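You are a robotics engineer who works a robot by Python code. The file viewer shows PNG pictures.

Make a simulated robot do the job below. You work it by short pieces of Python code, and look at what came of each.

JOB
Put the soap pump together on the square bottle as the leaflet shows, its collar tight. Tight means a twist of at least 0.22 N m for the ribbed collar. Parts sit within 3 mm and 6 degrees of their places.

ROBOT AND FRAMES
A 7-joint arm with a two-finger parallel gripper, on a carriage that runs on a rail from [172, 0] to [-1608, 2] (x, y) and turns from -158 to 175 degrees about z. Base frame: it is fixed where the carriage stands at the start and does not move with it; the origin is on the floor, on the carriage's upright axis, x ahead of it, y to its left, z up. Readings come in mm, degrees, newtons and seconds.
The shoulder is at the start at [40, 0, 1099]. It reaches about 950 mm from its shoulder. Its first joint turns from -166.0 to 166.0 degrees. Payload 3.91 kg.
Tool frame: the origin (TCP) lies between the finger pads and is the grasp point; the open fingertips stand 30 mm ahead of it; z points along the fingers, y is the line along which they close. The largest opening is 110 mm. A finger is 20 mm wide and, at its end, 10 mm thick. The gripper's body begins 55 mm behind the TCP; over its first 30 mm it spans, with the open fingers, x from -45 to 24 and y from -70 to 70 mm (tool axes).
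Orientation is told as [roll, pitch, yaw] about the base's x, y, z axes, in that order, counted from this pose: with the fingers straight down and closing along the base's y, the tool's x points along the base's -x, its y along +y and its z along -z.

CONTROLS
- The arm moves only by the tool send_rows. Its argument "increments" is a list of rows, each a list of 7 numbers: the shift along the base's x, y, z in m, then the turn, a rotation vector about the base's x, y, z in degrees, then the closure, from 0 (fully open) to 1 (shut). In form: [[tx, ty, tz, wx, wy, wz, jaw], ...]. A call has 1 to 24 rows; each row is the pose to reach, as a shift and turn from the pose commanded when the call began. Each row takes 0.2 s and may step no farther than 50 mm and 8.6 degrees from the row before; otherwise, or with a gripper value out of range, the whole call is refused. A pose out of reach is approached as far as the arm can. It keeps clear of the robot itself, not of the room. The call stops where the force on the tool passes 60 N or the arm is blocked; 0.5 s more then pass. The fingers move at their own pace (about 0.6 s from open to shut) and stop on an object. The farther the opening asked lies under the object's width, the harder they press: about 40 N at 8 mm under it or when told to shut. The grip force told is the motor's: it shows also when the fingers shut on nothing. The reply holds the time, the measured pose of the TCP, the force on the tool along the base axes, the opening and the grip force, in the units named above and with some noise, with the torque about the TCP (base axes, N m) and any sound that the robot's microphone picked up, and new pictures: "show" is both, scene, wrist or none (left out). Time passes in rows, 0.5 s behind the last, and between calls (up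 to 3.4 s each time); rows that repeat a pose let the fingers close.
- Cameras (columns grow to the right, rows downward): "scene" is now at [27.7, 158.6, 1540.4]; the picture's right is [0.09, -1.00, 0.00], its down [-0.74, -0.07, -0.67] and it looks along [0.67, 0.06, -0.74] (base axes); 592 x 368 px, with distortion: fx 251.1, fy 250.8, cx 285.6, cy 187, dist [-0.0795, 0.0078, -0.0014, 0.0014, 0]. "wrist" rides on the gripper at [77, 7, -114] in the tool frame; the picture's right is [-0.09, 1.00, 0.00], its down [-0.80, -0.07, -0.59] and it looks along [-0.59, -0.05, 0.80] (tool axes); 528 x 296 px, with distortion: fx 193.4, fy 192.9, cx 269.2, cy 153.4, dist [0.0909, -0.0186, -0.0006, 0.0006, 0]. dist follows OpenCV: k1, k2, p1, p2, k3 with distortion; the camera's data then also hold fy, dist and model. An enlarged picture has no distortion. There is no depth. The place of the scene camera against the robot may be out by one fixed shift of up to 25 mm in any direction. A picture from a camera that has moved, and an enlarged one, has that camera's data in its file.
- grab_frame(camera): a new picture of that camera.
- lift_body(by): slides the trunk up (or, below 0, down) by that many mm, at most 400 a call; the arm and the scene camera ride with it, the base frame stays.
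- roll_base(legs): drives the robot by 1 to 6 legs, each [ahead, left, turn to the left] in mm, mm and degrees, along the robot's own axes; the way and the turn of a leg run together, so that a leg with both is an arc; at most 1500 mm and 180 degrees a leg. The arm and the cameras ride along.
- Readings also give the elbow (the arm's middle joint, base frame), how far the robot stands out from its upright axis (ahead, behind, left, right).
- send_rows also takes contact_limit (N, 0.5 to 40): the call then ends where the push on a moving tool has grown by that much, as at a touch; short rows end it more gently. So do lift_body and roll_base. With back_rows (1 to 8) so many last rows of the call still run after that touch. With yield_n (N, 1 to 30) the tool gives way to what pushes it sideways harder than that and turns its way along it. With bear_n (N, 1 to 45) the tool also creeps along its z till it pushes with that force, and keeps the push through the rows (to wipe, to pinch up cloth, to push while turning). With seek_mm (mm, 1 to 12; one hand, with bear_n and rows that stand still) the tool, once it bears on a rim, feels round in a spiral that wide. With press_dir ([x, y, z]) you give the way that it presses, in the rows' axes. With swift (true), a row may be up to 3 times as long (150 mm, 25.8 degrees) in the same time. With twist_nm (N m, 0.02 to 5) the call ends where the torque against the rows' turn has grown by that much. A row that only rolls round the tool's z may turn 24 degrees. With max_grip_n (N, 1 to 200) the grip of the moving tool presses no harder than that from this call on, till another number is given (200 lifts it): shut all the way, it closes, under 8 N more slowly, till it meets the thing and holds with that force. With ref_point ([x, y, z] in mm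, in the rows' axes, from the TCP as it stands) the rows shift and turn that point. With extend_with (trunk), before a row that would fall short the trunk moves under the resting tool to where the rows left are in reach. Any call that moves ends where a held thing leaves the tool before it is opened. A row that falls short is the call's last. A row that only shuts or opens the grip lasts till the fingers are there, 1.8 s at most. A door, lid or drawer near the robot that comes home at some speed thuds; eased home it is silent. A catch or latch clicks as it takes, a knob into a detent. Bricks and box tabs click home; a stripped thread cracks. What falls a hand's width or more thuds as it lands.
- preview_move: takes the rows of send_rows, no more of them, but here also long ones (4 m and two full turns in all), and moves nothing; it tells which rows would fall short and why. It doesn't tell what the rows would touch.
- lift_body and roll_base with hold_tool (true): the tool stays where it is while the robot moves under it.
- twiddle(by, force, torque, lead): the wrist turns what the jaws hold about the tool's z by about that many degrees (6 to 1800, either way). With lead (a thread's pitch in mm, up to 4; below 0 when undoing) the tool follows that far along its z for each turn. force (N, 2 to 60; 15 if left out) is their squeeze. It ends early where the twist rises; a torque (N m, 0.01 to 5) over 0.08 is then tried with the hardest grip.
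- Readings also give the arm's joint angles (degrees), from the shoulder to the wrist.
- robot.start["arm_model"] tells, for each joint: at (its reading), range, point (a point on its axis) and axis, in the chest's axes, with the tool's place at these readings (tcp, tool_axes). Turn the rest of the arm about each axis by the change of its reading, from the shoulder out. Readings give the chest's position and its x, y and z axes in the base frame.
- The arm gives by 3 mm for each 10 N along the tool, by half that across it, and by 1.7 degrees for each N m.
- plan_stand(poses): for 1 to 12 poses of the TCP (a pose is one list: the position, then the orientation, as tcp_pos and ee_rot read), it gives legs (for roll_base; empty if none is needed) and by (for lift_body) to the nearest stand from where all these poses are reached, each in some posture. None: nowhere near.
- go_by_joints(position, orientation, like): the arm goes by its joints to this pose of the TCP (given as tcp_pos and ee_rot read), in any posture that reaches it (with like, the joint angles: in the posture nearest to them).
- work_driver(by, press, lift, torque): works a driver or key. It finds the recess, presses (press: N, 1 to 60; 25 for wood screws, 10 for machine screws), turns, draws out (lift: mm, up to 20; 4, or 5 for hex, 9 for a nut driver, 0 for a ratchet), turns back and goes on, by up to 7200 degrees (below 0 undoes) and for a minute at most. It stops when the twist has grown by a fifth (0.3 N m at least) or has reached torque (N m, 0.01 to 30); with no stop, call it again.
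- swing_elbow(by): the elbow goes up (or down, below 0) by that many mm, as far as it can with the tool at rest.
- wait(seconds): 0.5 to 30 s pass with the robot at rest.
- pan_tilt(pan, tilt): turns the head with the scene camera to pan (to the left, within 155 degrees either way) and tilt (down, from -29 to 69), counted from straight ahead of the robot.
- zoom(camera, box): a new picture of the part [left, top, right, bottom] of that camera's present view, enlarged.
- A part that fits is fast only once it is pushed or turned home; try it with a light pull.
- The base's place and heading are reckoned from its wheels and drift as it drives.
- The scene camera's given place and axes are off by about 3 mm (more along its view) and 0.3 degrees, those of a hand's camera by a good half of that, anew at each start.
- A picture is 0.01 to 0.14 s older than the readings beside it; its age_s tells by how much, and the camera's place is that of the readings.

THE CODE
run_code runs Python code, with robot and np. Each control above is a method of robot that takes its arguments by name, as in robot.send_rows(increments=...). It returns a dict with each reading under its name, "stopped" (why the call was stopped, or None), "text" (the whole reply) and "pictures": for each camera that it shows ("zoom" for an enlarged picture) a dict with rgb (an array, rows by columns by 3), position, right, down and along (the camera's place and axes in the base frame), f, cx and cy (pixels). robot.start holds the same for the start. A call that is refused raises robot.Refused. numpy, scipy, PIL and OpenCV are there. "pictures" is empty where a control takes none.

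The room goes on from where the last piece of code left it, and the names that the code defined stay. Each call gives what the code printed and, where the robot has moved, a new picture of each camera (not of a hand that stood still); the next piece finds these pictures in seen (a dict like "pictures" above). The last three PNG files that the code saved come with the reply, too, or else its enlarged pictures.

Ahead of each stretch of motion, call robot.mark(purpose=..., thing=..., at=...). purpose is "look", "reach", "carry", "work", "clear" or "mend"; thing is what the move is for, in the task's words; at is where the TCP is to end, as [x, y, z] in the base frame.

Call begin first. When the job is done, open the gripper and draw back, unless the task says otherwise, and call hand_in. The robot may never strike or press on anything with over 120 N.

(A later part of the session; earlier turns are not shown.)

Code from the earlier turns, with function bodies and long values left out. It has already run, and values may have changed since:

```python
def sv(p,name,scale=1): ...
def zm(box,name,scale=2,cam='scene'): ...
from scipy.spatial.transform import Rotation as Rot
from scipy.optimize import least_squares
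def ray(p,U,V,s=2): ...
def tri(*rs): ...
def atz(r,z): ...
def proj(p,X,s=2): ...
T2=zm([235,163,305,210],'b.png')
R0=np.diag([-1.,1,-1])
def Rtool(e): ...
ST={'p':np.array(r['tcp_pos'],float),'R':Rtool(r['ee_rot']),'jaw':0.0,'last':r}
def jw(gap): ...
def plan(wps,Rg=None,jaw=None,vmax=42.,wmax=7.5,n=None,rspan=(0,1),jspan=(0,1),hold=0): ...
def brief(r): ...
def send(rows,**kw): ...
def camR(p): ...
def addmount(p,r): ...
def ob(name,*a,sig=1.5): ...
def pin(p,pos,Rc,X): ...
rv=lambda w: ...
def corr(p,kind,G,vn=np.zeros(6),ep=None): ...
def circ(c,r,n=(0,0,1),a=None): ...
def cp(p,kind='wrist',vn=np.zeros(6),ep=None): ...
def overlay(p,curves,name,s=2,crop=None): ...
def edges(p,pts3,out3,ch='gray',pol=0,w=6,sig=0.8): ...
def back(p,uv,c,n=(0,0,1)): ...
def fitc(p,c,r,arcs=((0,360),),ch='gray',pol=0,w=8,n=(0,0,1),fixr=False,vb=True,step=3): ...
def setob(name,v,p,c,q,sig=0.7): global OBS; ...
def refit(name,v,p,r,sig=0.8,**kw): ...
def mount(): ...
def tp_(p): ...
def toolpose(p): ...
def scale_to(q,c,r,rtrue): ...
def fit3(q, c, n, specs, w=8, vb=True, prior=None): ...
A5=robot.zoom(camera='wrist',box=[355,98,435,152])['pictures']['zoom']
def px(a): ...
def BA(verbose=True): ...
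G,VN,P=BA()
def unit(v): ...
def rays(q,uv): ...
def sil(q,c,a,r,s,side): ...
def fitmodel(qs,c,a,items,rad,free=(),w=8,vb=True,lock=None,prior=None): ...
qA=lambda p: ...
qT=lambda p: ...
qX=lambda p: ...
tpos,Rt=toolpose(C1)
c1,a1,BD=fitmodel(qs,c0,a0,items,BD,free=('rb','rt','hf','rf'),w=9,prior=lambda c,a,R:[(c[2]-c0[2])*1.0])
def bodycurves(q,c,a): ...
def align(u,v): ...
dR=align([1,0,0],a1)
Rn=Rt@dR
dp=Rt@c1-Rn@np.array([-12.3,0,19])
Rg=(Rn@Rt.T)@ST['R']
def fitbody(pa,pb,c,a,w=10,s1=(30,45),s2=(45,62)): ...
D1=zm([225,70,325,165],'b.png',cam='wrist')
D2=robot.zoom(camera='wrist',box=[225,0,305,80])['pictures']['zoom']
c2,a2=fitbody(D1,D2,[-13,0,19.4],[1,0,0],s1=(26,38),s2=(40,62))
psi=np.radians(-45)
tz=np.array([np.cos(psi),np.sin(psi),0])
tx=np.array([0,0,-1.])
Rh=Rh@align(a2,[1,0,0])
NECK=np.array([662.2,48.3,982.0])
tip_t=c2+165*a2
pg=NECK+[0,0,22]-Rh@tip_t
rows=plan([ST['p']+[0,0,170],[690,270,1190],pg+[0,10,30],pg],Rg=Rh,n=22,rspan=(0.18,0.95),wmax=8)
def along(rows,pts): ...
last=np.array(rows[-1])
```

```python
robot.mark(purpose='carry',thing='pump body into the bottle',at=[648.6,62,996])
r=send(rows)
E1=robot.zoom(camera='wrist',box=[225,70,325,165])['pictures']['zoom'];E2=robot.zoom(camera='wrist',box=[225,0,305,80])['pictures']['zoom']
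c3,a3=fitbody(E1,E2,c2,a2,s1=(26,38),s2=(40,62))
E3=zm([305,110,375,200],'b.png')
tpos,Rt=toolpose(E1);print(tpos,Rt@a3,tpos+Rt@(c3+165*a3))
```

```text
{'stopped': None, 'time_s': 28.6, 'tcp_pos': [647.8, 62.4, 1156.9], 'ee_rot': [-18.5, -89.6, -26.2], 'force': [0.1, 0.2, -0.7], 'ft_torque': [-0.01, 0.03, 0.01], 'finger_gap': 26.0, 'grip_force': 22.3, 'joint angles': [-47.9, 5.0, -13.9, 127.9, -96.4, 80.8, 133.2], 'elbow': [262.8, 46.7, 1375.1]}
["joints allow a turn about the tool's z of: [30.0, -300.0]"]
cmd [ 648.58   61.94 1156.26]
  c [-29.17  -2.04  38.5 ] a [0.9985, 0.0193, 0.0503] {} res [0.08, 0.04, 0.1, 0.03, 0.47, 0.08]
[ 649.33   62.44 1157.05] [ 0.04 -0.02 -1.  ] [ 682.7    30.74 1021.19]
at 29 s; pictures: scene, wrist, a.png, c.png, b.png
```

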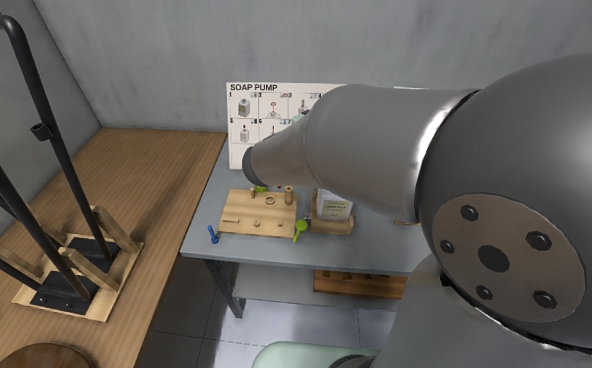

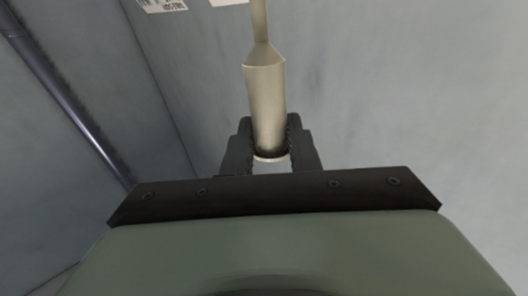

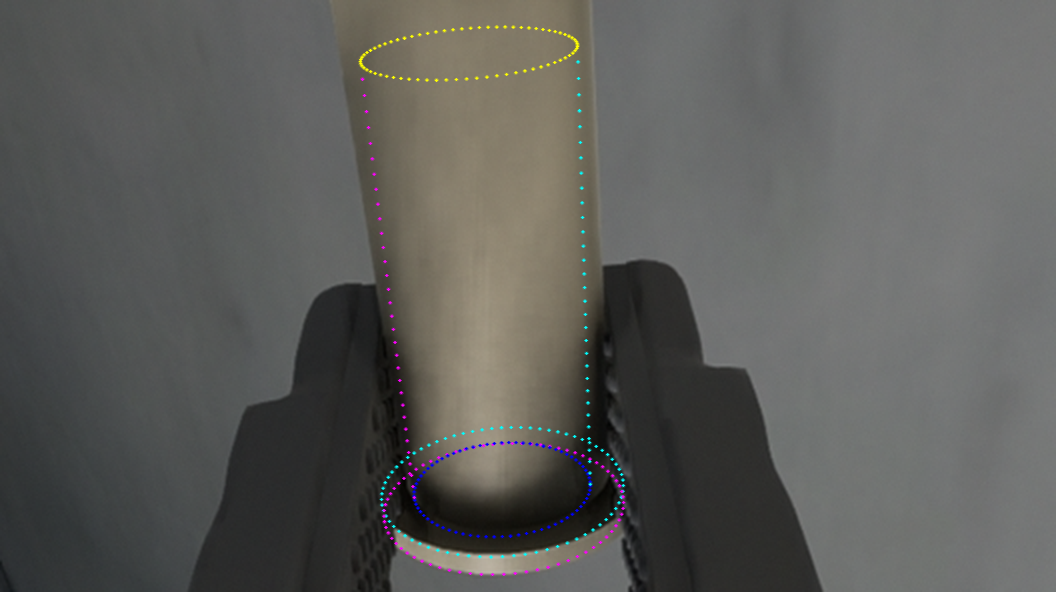

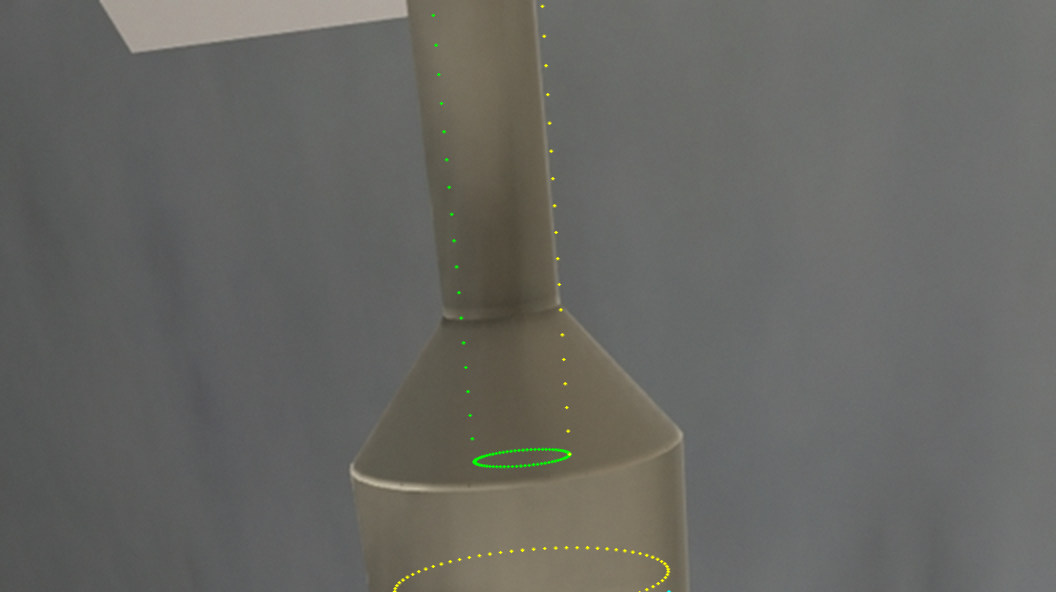

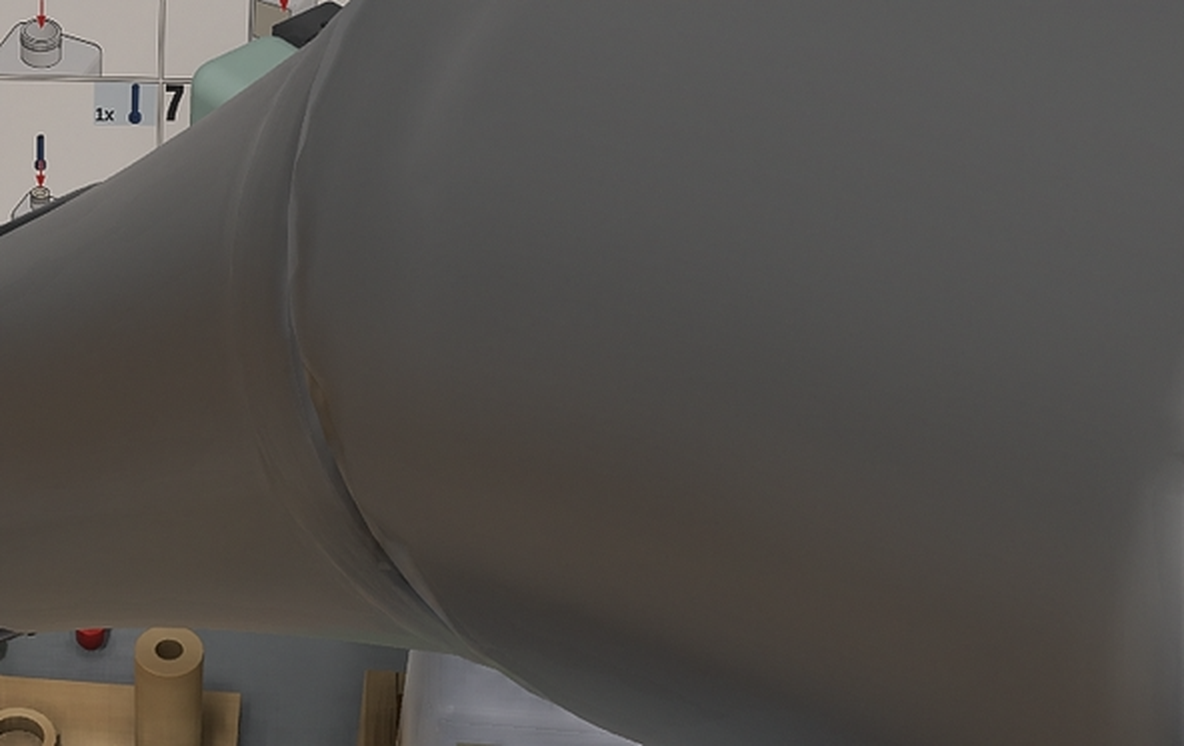

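```python
def fitbody(pa,pb,c,a,w=6,s1=(26,38),s2=(40,62),ch='sat',pol=1):
    qs=[tp_(pa),tp_(pb)]
    items=[('cyl',0,'rb',*s1,(1,-1),ch,pol),('cyl',1,'rb',*s2,(1,-1),ch,pol),('cyl',1,'rt',78,88,(1,-1),ch,pol),('circ',0,'rf','hf',((-40,40),),ch,pol)]
    c,a,_=fitmodel(qs,c,a,items,BD,w=w);overlay(qs[0],bodycurves(qs[0],c,a),'a.png');overlay(qs[1],bodycurves(qs[1],c,a),'c.png');return c,a
c3,a3=fitbody(E1,E2,c2,a2)
print(tpos,Rt@a3,tpos+Rt@(c3+165*a3),Rt@a2,tpos+Rt@(c2+165*a2))
```

```text
c [-13.56  -0.05  19.62] a [0.9998, -0.0025, 0.0175] {} res [0.05, 0.09, 0.08, 0.05, 0.05, 0.03, 0.08]
[ 649.33   62.44 1157.05] [ 0.01 -0.01 -1.  ] [ 664.19   46.69 1005.51] [-0.   -0.01 -1.  ] [ 662.64   47.89 1004.85]
at 29 s; pictures: a.png, c.png
```

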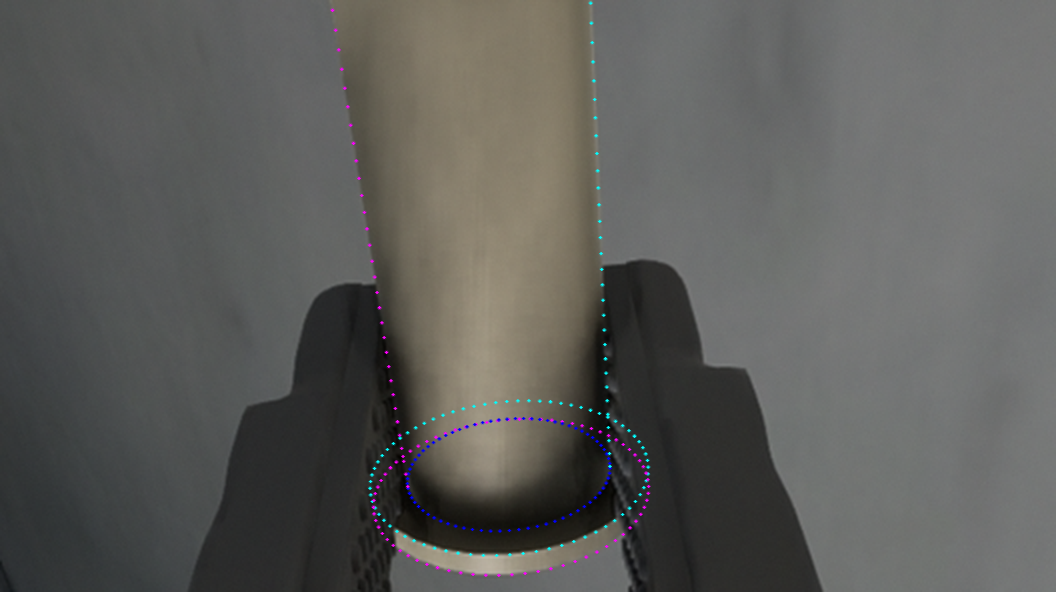

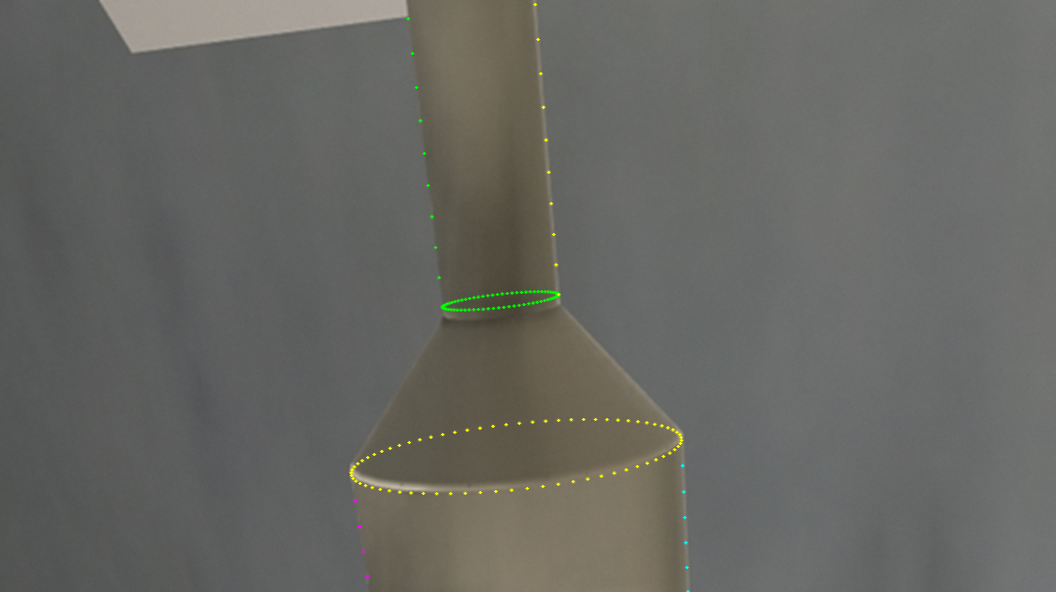

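```python
r=send(plan([ST['p']+[0,0,-110]],vmax=16))
F1=zm([225,0,305,70],'a.png',cam='wrist');print(toolpose(F1)[0])
F2=zm([315,145,365,200],'b.png')
```

```text
{'stopped': None, 'time_s': 30.8, 'tcp_pos': [647.6, 61.3, 1045.3], 'ee_rot': [-17.4, -89.5, -27.2], 'force': [-0.6, -0.3, 0.2], 'ft_torque': [-0.05, 0.0, 0.03], 'finger_gap': 26.0, 'grip_force': 23.3, 'joint angles': [-46.3, 19.1, -12.9, 133.3, -97.8, 80.7, 152.8], 'elbow': [318.5, 107.4, 1345.2]}
["joints allow a turn about the tool's z of: [20.0, -320.0]"]
cmd [ 648.58   61.94 1046.26]
[ 648.49   62.37 1044.92]
at 31 s; pictures: scene, wrist, a.png, b.png
```

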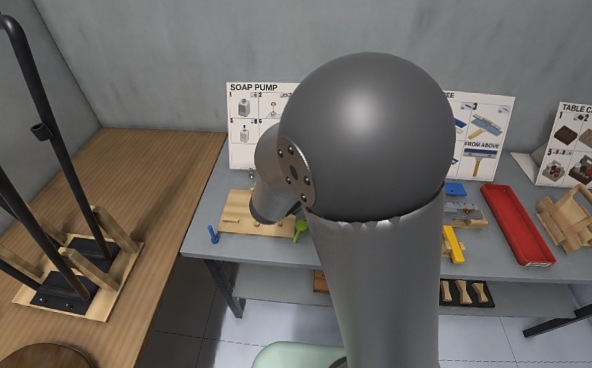

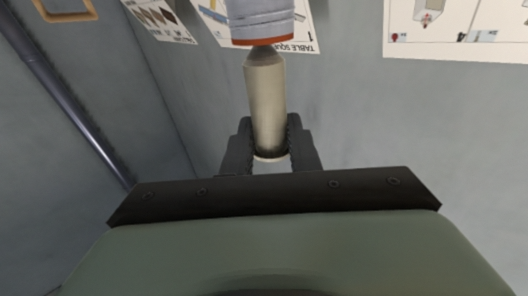

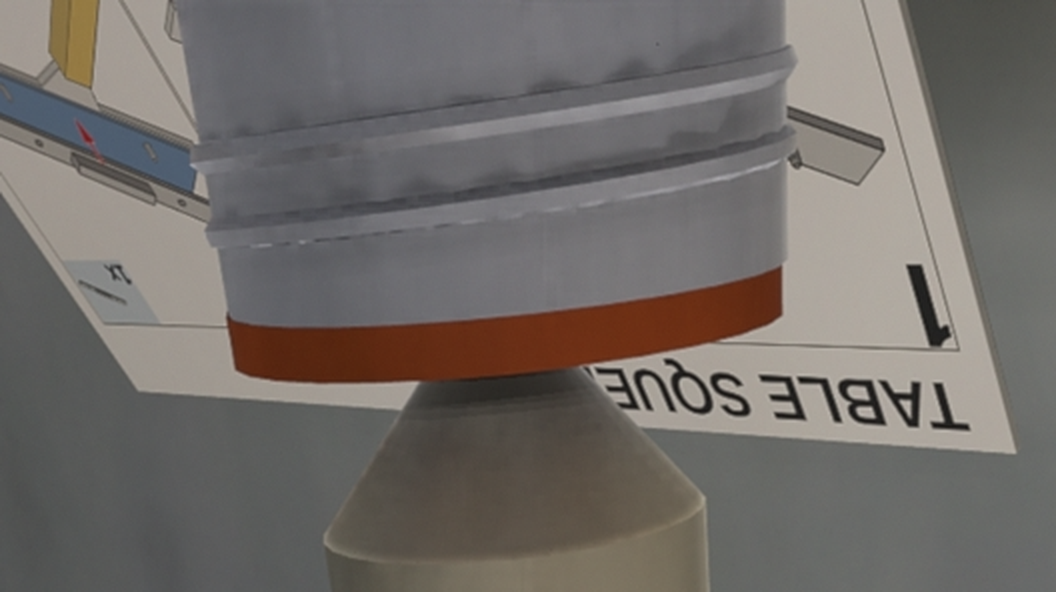

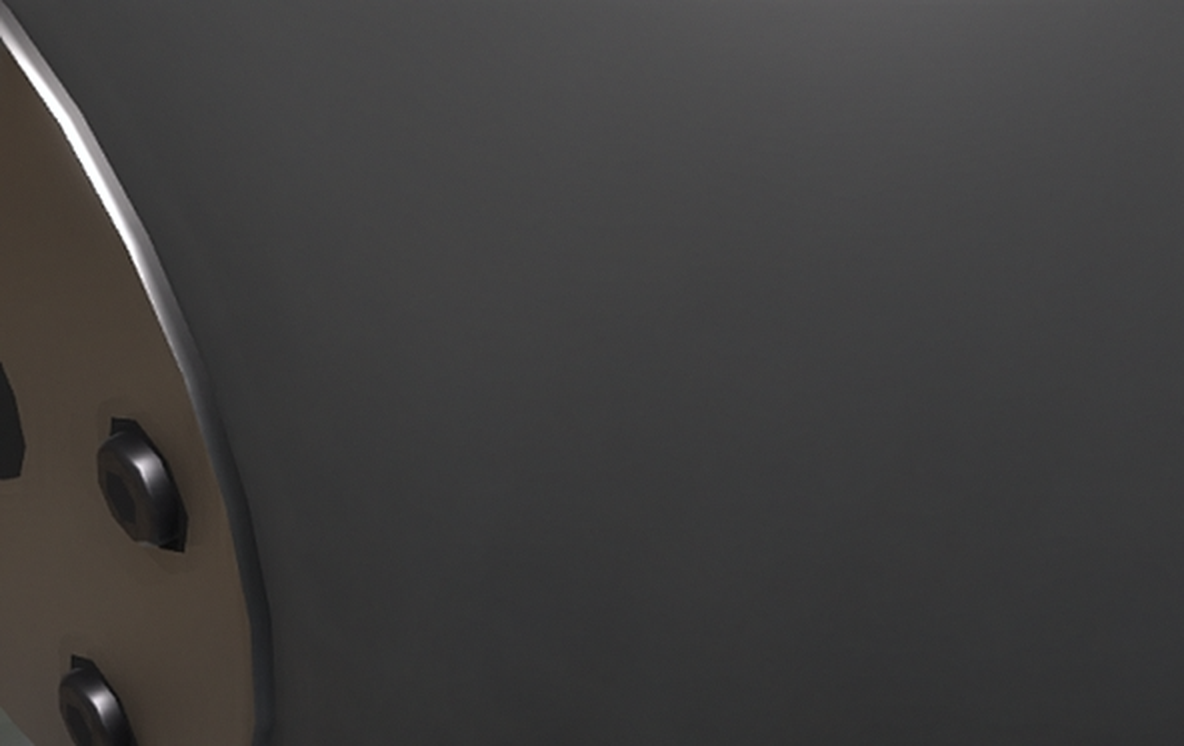

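```python
def lineh(q,U,V_,c,a):   # closest point of the pixel ray to the axis: (s, distance)
    o,d=ray(q,U,V_);nn=np.cross(d,a);dist=nn@(c-o)/np.linalg.norm(nn)
    s=np.linalg.lstsq(np.stack([a,-d],1),o-c,rcond=None)[0][0];return round(float(s),2),round(float(dist),2)
q=tp_(F1);tpos,Rt=toolpose(F1);up=Rt.T@[0,0,1.];c0=Rt.T@(NECK-tpos);print('expected',c0,up)
for rg in (18.33,18.5):
    f=lambda x:[abs(lineh(q,U,V_,x,up)[1])-rg for U,V_ in ((228,320),(235,366),(781,268),(782,312))]+[x[0]-c0[0]]
    print('gasket',rg,least_squares(f,c0).x)
    f=lambda x:[abs(lineh(q,U,V_,x,up)[1])-rg for U,V_ in ((178,10),(193,130),(222,290),(786,20),(787,100),(787,220))]+[x[0]-c0[0]]
    print('neck',rg,least_squares(f,c0).x)
GK={'r':18.4,'h':-2.8}
print(circ([0,0,0],1,up,[0,90]))
cG,aG,GK=fitmodel([q],c0,up,[('cyl',0,'r',-2.4,-0.5,(1,-1),'rg',-1),('circ',0,'r',0,((105,255),),'rg',0),('circ',0,'r','h',((110,250),),'rg',0)],GK,free=('h',),w=12,prior=lambda c,a,R:(a-up)*200)
print('barrel axis at gasket level',c2+a2*(cG[0]-c2[0]),c3+a3*(cG[0]-c3[0]))
overlay(q,[circ(cG,18.4,aG),circ(cG+GK['h']*aG,18.4,aG),circ(c2+64*a2,13.5,a2)],'a.png')
```

```text
expected [62.81 -0.07 19.97] [-1.   -0.   -0.01]
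gasket 18.33 [62.81 -0.07 19.97]
neck 18.33 [62.81 -0.07 19.97]
gasket 18.5 [62.81 -0.07 19.97]
neck 18.5 [62.81 -0.07 19.97]
[[-0.01  0.    1.  ]
 [-0.    1.   -0.  ]]
  c [61.94  0.58 21.34] a [-1.0, -0.0047, -0.0053] {'h': np.float64(-2.92)} res [0.0, 0.0, 0.03, 0.01]
barrel axis at gasket level [61.93 -0.3  19.8 ] [61.93 -0.25 20.94]
at 31 s; pictures: a.png
```

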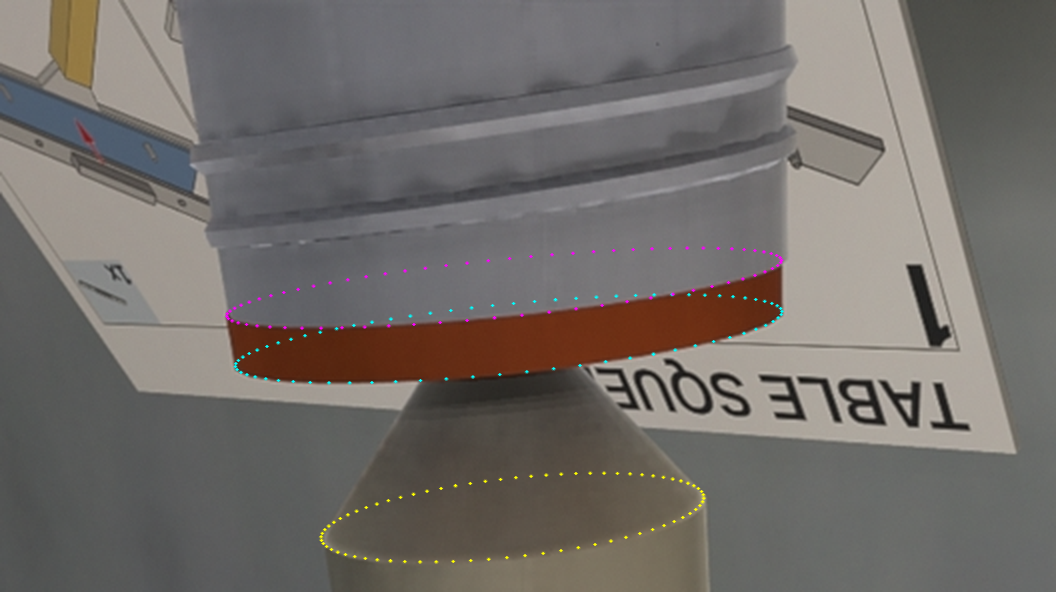

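```python
d=Rt@np.array([0,0.8,0.6]);j=ST['jaw']
rows=[[d[0]/1000,d[1]/1000,-z/1000,0,0,0,j] for z in (2,5,8,12,16,21,26,31,36,41,45,47.5,49)]
r=send(rows,contact_limit=4)
F3=zm([225,70,325,165],'b.png',cam='wrist');print(toolpose(F3)[0])
q=tp_(F3);tpos,Rt=toolpose(F3);up=Rt.T@[0,0,1.]
cG2,aG,_=fitmodel([q],[12.9,0,20],up,[('cyl',0,'r',-2.4,-0.5,(1,-1),'rg',-1),('circ',0,'r',0,((115,245),),'rg',-1)],GK,w=12,prior=lambda c,a,R:(a-up)*200)
overlay(q,[circ(cG2,18.4,aG),circ(cG2+GK['h']*aG,18.4,aG),circ(c2,18.5,a2)],'a.png')
```

```text
{'stopped': "stopped in row 6: the force on the tool changed by as much as was asked; the commanded pose now lies on the row's line, as far along as the tool got", 'time_s': 32.5, 'tcp_pos': [650.2, 61.4, 1034.6], 'ee_rot': [-19.6, -89.6, -25.1], 'force': [0.0, 0.6, -0.2], 'ft_torque': [0.05, -0.02, 0.01], 'finger_gap': 26.0, 'grip_force': 22.3, 'joint angles': [-46.0, 20.8, -12.7, 133.3, -97.8, 80.7, 154.6], 'elbow': [330.5, 114.0, 1340.0]}
["joints allow a turn about the tool's z of: [10.0, -320.0]", "stopped in row 6: the force on the tool changed by as much as was asked; the commanded pose now lies on the row's line, as far along as the tool got"]
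cmd [ 650.2   61.4 1034.6]
[ 649.54   62.37 1035.16]
  c [  9.44 -10.73 -76.77] a [-1.0, -0.0044, -0.0075] {} res []
at 32 s; pictures: scene, wrist, b.png, a.png
```

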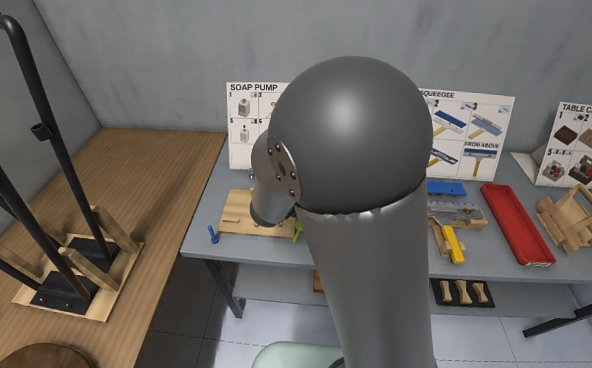

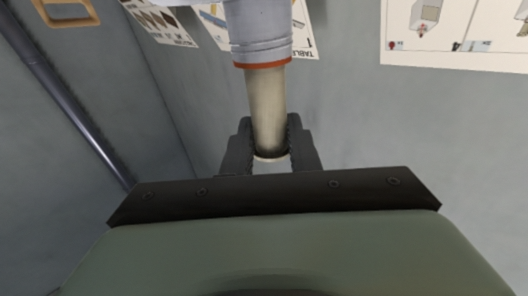

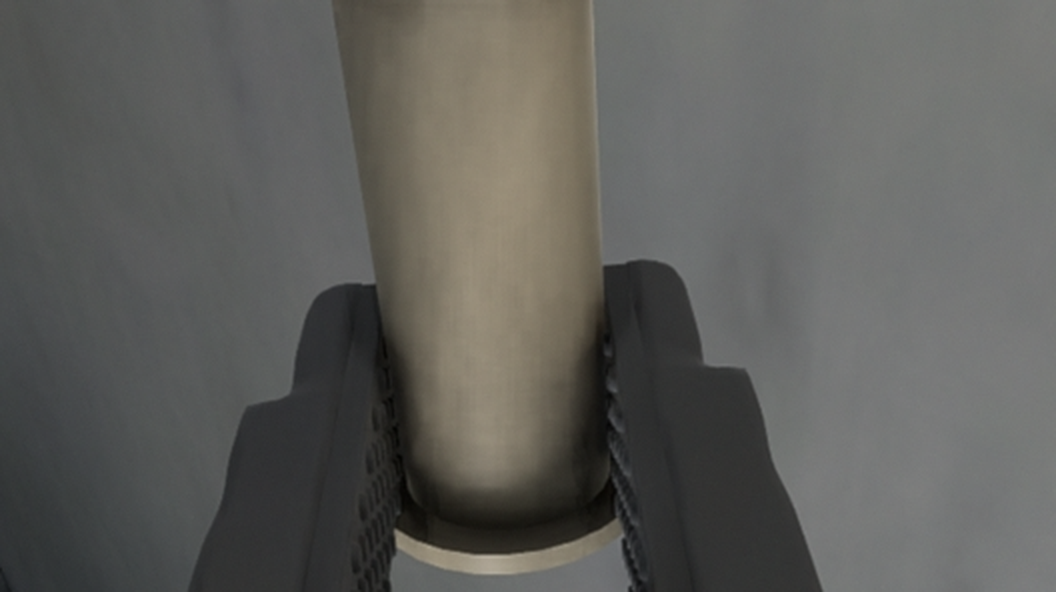

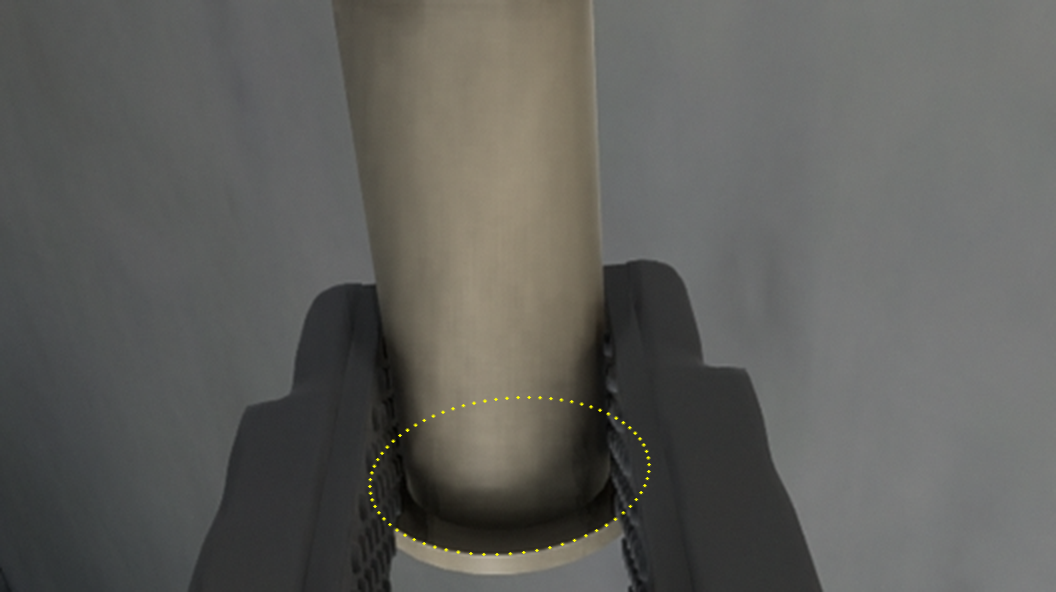

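```python
F4=zm([222,20,302,85],'b.png',cam='wrist')
q=tp_(F4)
cG2,aG,_=fitmodel([q],[51.5,0,20.5],up,[('cyl',0,'r',-2.4,-0.5,(1,-1),'rg',-1),('circ',0,'r',0,((105,255),),'rg',0),('circ',0,'r','h',((110,250),),'rg',0)],GK,w=12,prior=lambda c,a,R:(a-up)*2)
print(up)
NK={'r':18.4}
cN,aN,_=fitmodel([q],cG2-3*up,up,[('cyl',0,'r',-3.5,-0.5,(1,-1),'sat',-1),('cyl',0,'r',-22,-15,(1,-1),'sat',-1)],NK,w=12,prior=lambda c,a,R:(a-up)*200)
cb,ab,_=fitmodel([q,tp_(F3)],c2,a2,[('cyl',0,'rb',52,58,(1,-1),'sat',1),('cyl',1,'rb',26,42,(1,-1),'sat',1),('circ',1,'rf','hf',((-40,40),),'sat',1)],BD,w=6);print(cb+ab*(cG2[0]-cb[0]))
overlay(q,[circ(cG2,18.4,aG),circ(cG2+GK['h']*aG,18.4,aG),circ(cb+64*ab,13.5,ab)],'a.png')
```

```text
c [50.91 -0.64 20.21] a [-1.0, -0.0071, -0.0068] {} res [0.02, 0.02, 0.03, 0.04]
[-1.   -0.   -0.01]
  c [53.9  -0.42 20.08] a [-1.0, -0.0044, -0.0075] {} res [0.05, 0.07, 0.03, 0.02]
  c [-13.62  -0.13  20.  ] a [1.0, 0.0017, 0.0016] {} res [0.03, 0.01, 0.02, 0.05, 0.03]
[50.91 -0.02 20.11]
at 32 s; pictures: b.png, a.png
```

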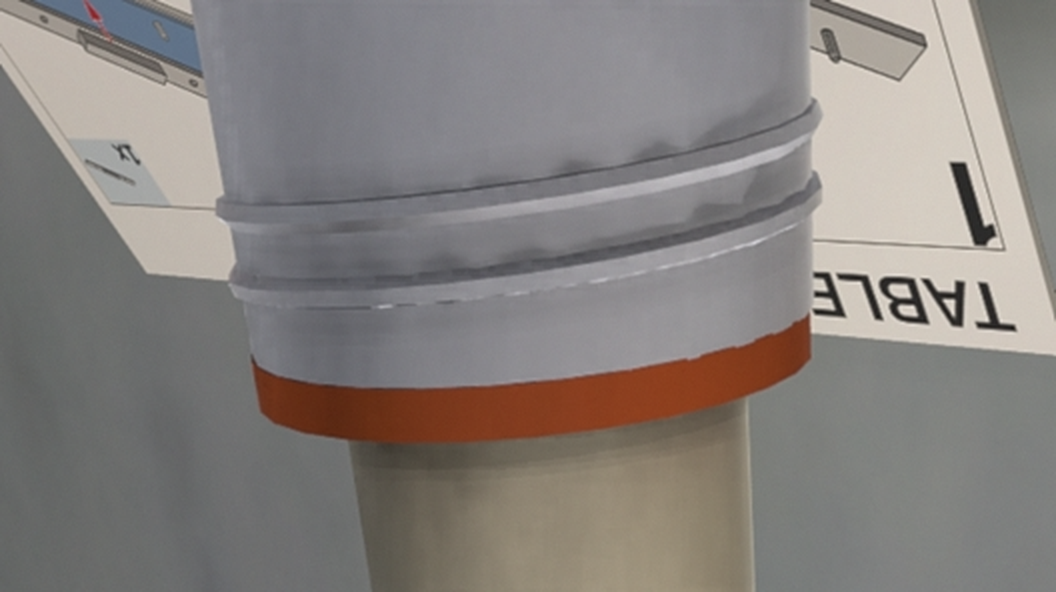

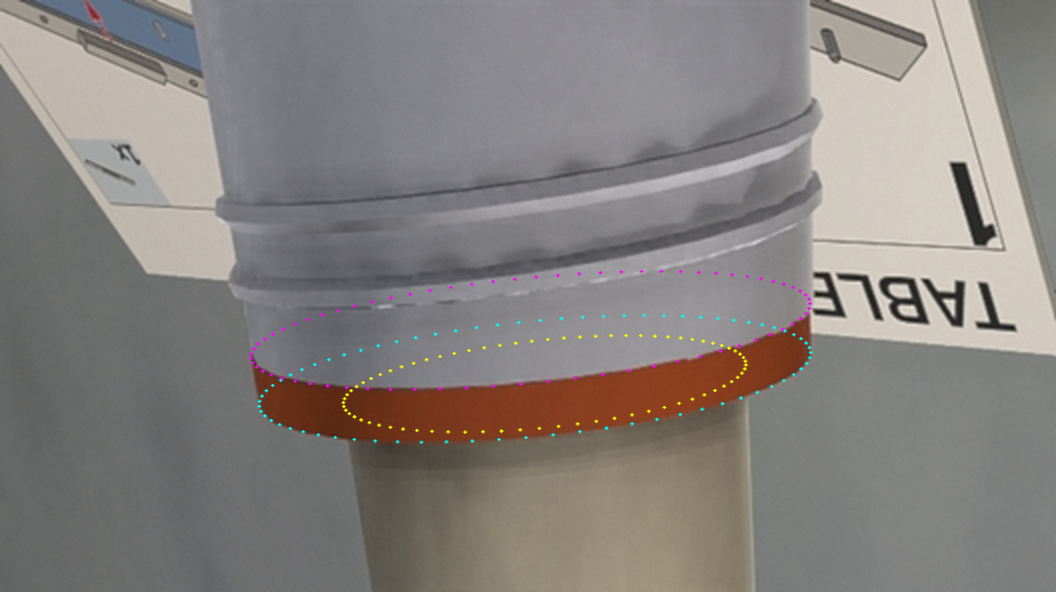

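```python
d=Rt@np.array([0,-0.65,0.05]);j=ST['jaw']
rows=[[d[0]/1000,d[1]/1000,-z/1000,0,0,0,j] for z in (0,1.5,3.5,7,12,17,22,27,31.5,35,37,38)]
r=send(rows,contact_limit=5)
F3=zm([225,60,325,165],'b.png',cam='wrist');print(toolpose(F3)[0])
```

```text
{'stopped': None, 'time_s': 35.4, 'tcp_pos': [649.8, 62.6, 996.3], 'ee_rot': [-20.0, -89.5, -24.6], 'force': [0.1, 1.0, -0.5], 'ft_torque': [0.0, -0.01, -0.01], 'finger_gap': 26.0, 'grip_force': 22.8, 'joint angles': [-45.4, 26.7, -12.2, 133.6, -98.1, 80.9, 160.8], 'elbow': [355.5, 136.8, 1321.8]}
["joints allow a turn about the tool's z of: [10.0, -330.0]"]
cmd [649.78  60.9  996.6 ]
[649.26  60.76 997.03]
at 35 s; pictures: scene, wrist, b.png
```

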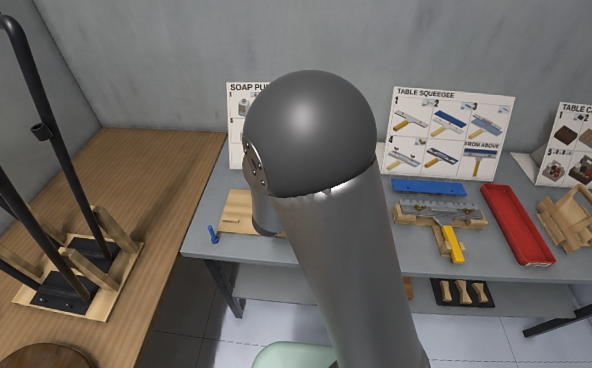

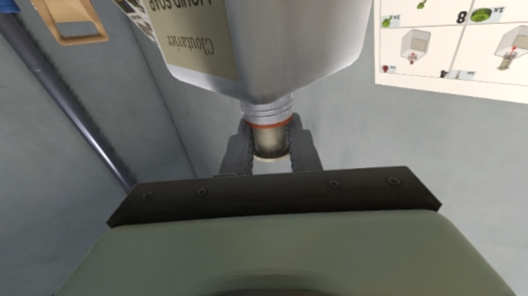

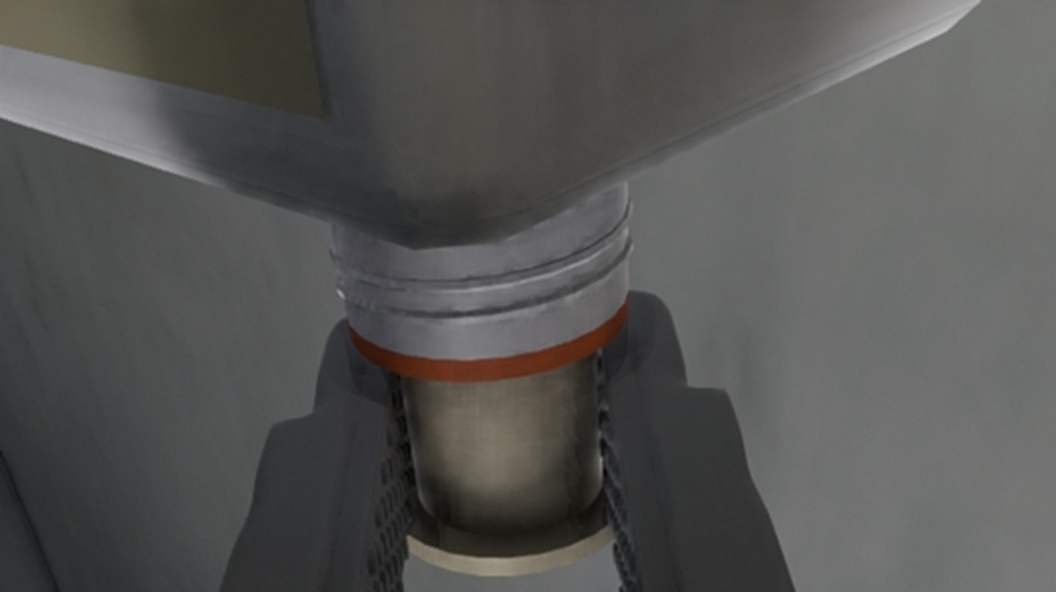

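```python
robot.mark(purpose='clear',thing='pump body',at=[649.8,61,996.6])
r=send([[0,0,0,0,0,0,jw(50)]])
F5=zm([225,75,325,150],'b.png',cam='wrist')
```

```text
{'stopped': None, 'time_s': 35.9, 'tcp_pos': [650.0, 62.1, 996.3], 'ee_rot': [-20.5, -89.5, -24.2], 'force': [0.1, 0.2, -0.6], 'ft_torque': [-0.01, 0.0, 0.04], 'finger_gap': 50.0, 'grip_force': 0.1, 'joint angles': [-45.4, 26.7, -12.2, 133.6, -98.2, 80.8, 160.8], 'elbow': [355.5, 136.8, 1321.8]}
['mean force: [-0.09, -0.01, -0.15]', "joints allow a turn about the tool's z of: [10.0, -330.0]"]
cmd [649.78  60.9  996.6 ]
at 36 s; pictures: scene, wrist, b.png
```

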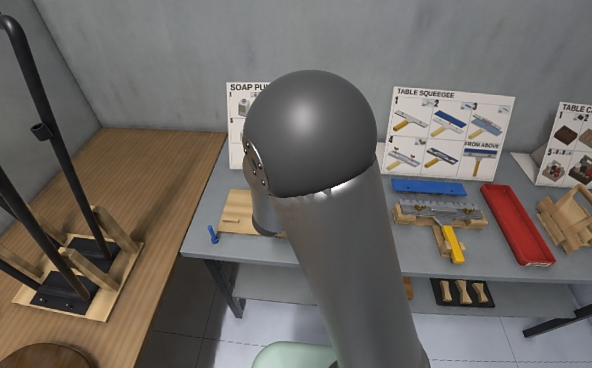

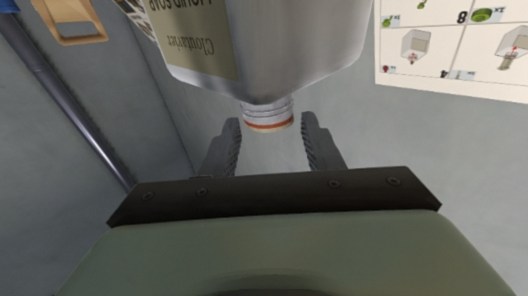

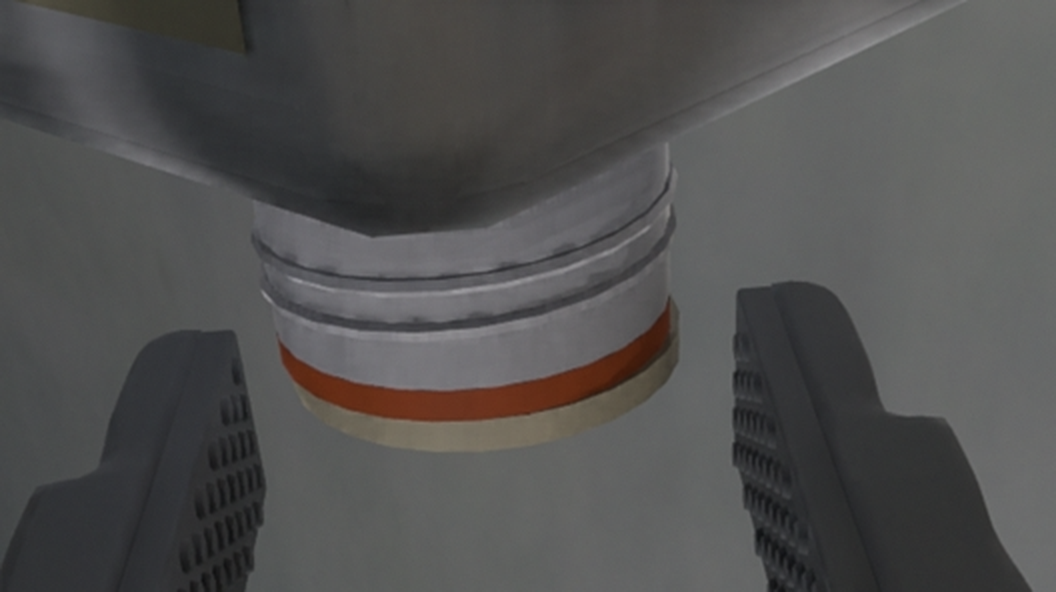

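```python
qs=[qT(T2),qA(A5)]
v0=P['valvetop'];Z=np.array([0,0,1.])
for U,V_ in ((725,322),(752,322),(727,350),(752,350),(709,352),(770,355),(711,375),(768,378),(738,310),(740,403),(740,375)): print((U,V_),lineh(qs[0],U,V_,v0,Z))
VL={'rs':2.7,'rb':6.4,'hs':-9.}
cV,aV,VL=fitmodel(qs,v0,Z,[('cyl',0,'rs',-3,-1,(1,-1),'rg',-1),('cyl',0,'rb',-15,-10,(1,-1),'rg',-1),('cyl',1,'rb',-15,-10,(1,-1),'rg',-1),('circ',1,'rb','hs',((-70,-20),(70,100)),'rg',-1),('circ',0,'rb','hs',((-90,-40),(50,100)),'rg',-1)],VL,free=('rs','rb','hs'),w=5,prior=lambda c,a,R:np.r_[(a-Z)*100,(c[2]-v0[2])*3])
def valvecurves(c,a): return [circ(c,VL['rs'],a),circ(c+VL['hs']*a,VL['rb'],a),circ(c+(VL['hs']-7)*a,VL['rb'],a),circ(c-21.6*a,3,a)]
overlay(qs[0],valvecurves(cV,aV),'a.png');overlay(qs[1],valvecurves(cV,aV),'b.png')
rows=plan([ST['p']+[0,0,90],[720,170,1080],[775.6,218.6,1010],[775.6,218.6,880]],Rg=R0,jaw=jw(24),n=18,rspan=(0.12,0.9),jspan=(0.3,0.9))
along(rows,[[0,0,0],[0,-25,30],[77,7,-114]])
print(robot.preview_move(increments=rows)['text'])
```

```text
(725, 322) (-0.81, 2.92)
(752, 322) (-1.04, -2.85)
(727, 350) (-9.64, 2.68)
(752, 350) (-9.85, -2.71)
(709, 352) (-10.04, 6.57)
(770, 355) (-11.53, -6.57)
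(711, 375) (-17.41, 6.32)
(768, 378) (-18.89, -6.03)
(738, 310) (2.8, 0.07)
(740, 403) (-26.81, 0.2)
(740, 375) (-17.74, 0.03)
  c [775.75 218.67 821.62] a [0.0002, -0.0005, 1.0] {'rs': np.float64(2.75), 'rb': np.float64(6.4), 'hs': np.float64(-9.75)} res [0.04, 0.0, 0.17, 0.09, 0.13, 0.12, 0.1, 0.05, 0.04, 0.04]
[650.  61. 999.] [654.  22. 999.] [573. 146. 923.] 0.0
[ 650.   62. 1008.] [ 654.   23. 1008.] [574. 147. 932.] 0.0
[ 652.   65. 1022.] [ 656.   26. 1021.] [574. 150. 947.] 1.0
[ 658.   74. 1039.] [ 663.   35. 1037.] [575. 159. 970.] 4.0
[ 670.   91. 1052.] [ 676.   53. 1048.] [577. 175. 995.] 11.0
[ 685.  112. 1057.] [ 693.   74. 1050.] [ 581.  193. 1017.] 19.0
[ 701.  132. 1054.] [ 709.   95. 1045.] [ 588.  209. 1035.] 29.0
[ 716.  151. 1046.] [ 725.  116. 1033.] [ 598.  222. 1047.] 38.0
[ 730.  169. 1033.] [ 739.  134. 1017.] [ 609.  232. 1055.] 47.0
[ 743.  184. 1017.] [751. 151. 997.] [ 623.  238. 1058.] 57.0
[753. 196. 997.] [761. 165. 974.] [ 638.  241. 1058.] 66.0
[762. 205. 974.] [768. 176. 949.] [ 655.  239. 1053.] 75.0
[769. 212. 950.] [772. 184. 923.] [ 671.  235. 1045.] 84.0
[773. 216. 926.] [775. 190. 897.] [ 686.  231. 1031.] 92.0
[775. 218. 906.] [775. 192. 876.] [ 695.  227. 1017.] 96.0
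[775. 218. 891.] [775. 193. 861.] [ 698.  226. 1005.] 98.0
[776. 219. 883.] [776. 194. 853.] [699. 226. 997.] 98.0
[776. 219. 880.] [776. 194. 850.] [699. 226. 994.] 98.0
every row is in reach
at 36 s; pictures: scene, wrist, a.png, b.png
```

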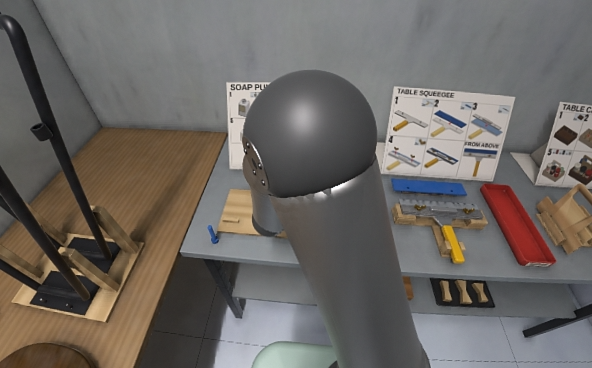

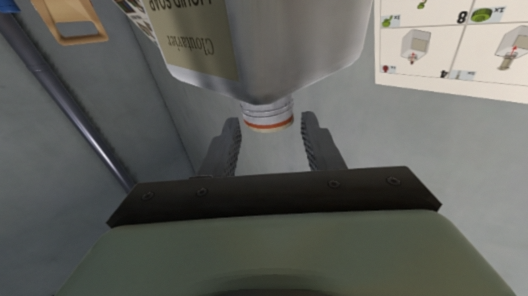

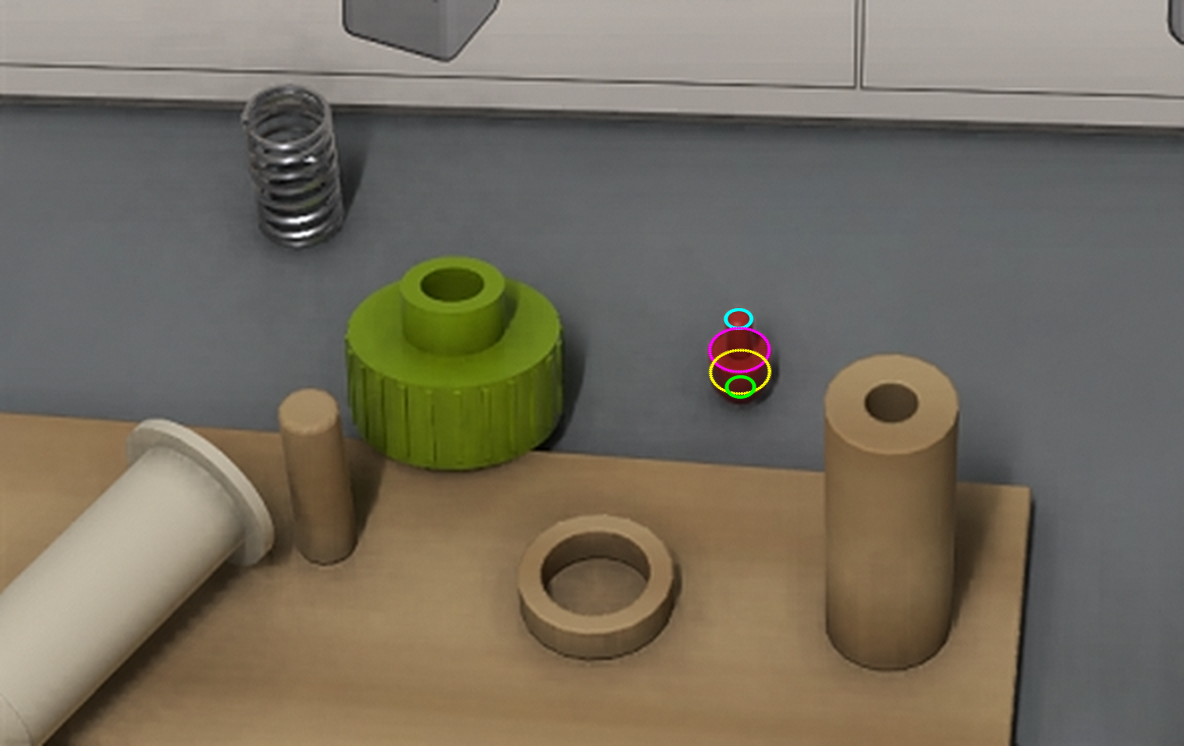

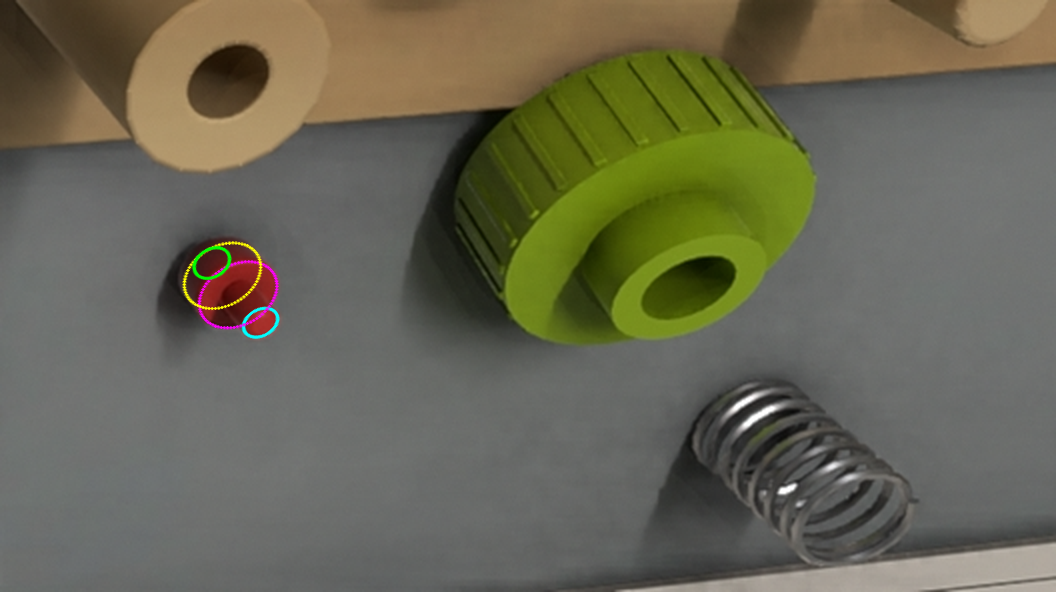

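```python
robot.mark(purpose='reach',thing='red valve',at=[775.7,218.6,845])
rows=plan([ST['p']+[0,0,90],[720,170,1080],[775.7,218.6,1010],[775.7,218.6,864]],Rg=R0,jaw=jw(22),n=21,rspan=(0.12,0.9),jspan=(0.3,0.9))
r=send(rows)
H1=zm([235,85,315,145],'b.png',cam='wrist');tpos,Rt=toolpose(H1);print(tpos)
q=tp_(H1);up=Rt.T@Z;c0=Rt.T@(cV-tpos);print(c0)
overlay(q,valvecurves(c0,up),'a.png')
H2=zm([300,90,420,175],'c.png',cam='wrist')
```

```text
{'stopped': None, 'time_s': 40.3, 'tcp_pos': [775.2, 219.2, 864.2], 'ee_rot': [-0.1, 0.3, 0.0], 'force': [-0.5, 0.0, 0.5], 'ft_torque': [0.02, 0.03, 0.01], 'finger_gap': 21.6, 'grip_force': 0.0, 'joint angles': [-9.7, 45.8, 17.9, 80.1, -15.2, 56.7, 31.1], 'elbow': [496.9, 62.8, 1237.6]}
["joints allow a turn about the tool's z of: [180.0, -230.0]"]
cmd [775.7 218.6 864. ]
[775.64 219.18 864.98]
[-0.24 -0.36 43.36]
at 40 s; pictures: scene, wrist, b.png, a.png, c.png
```

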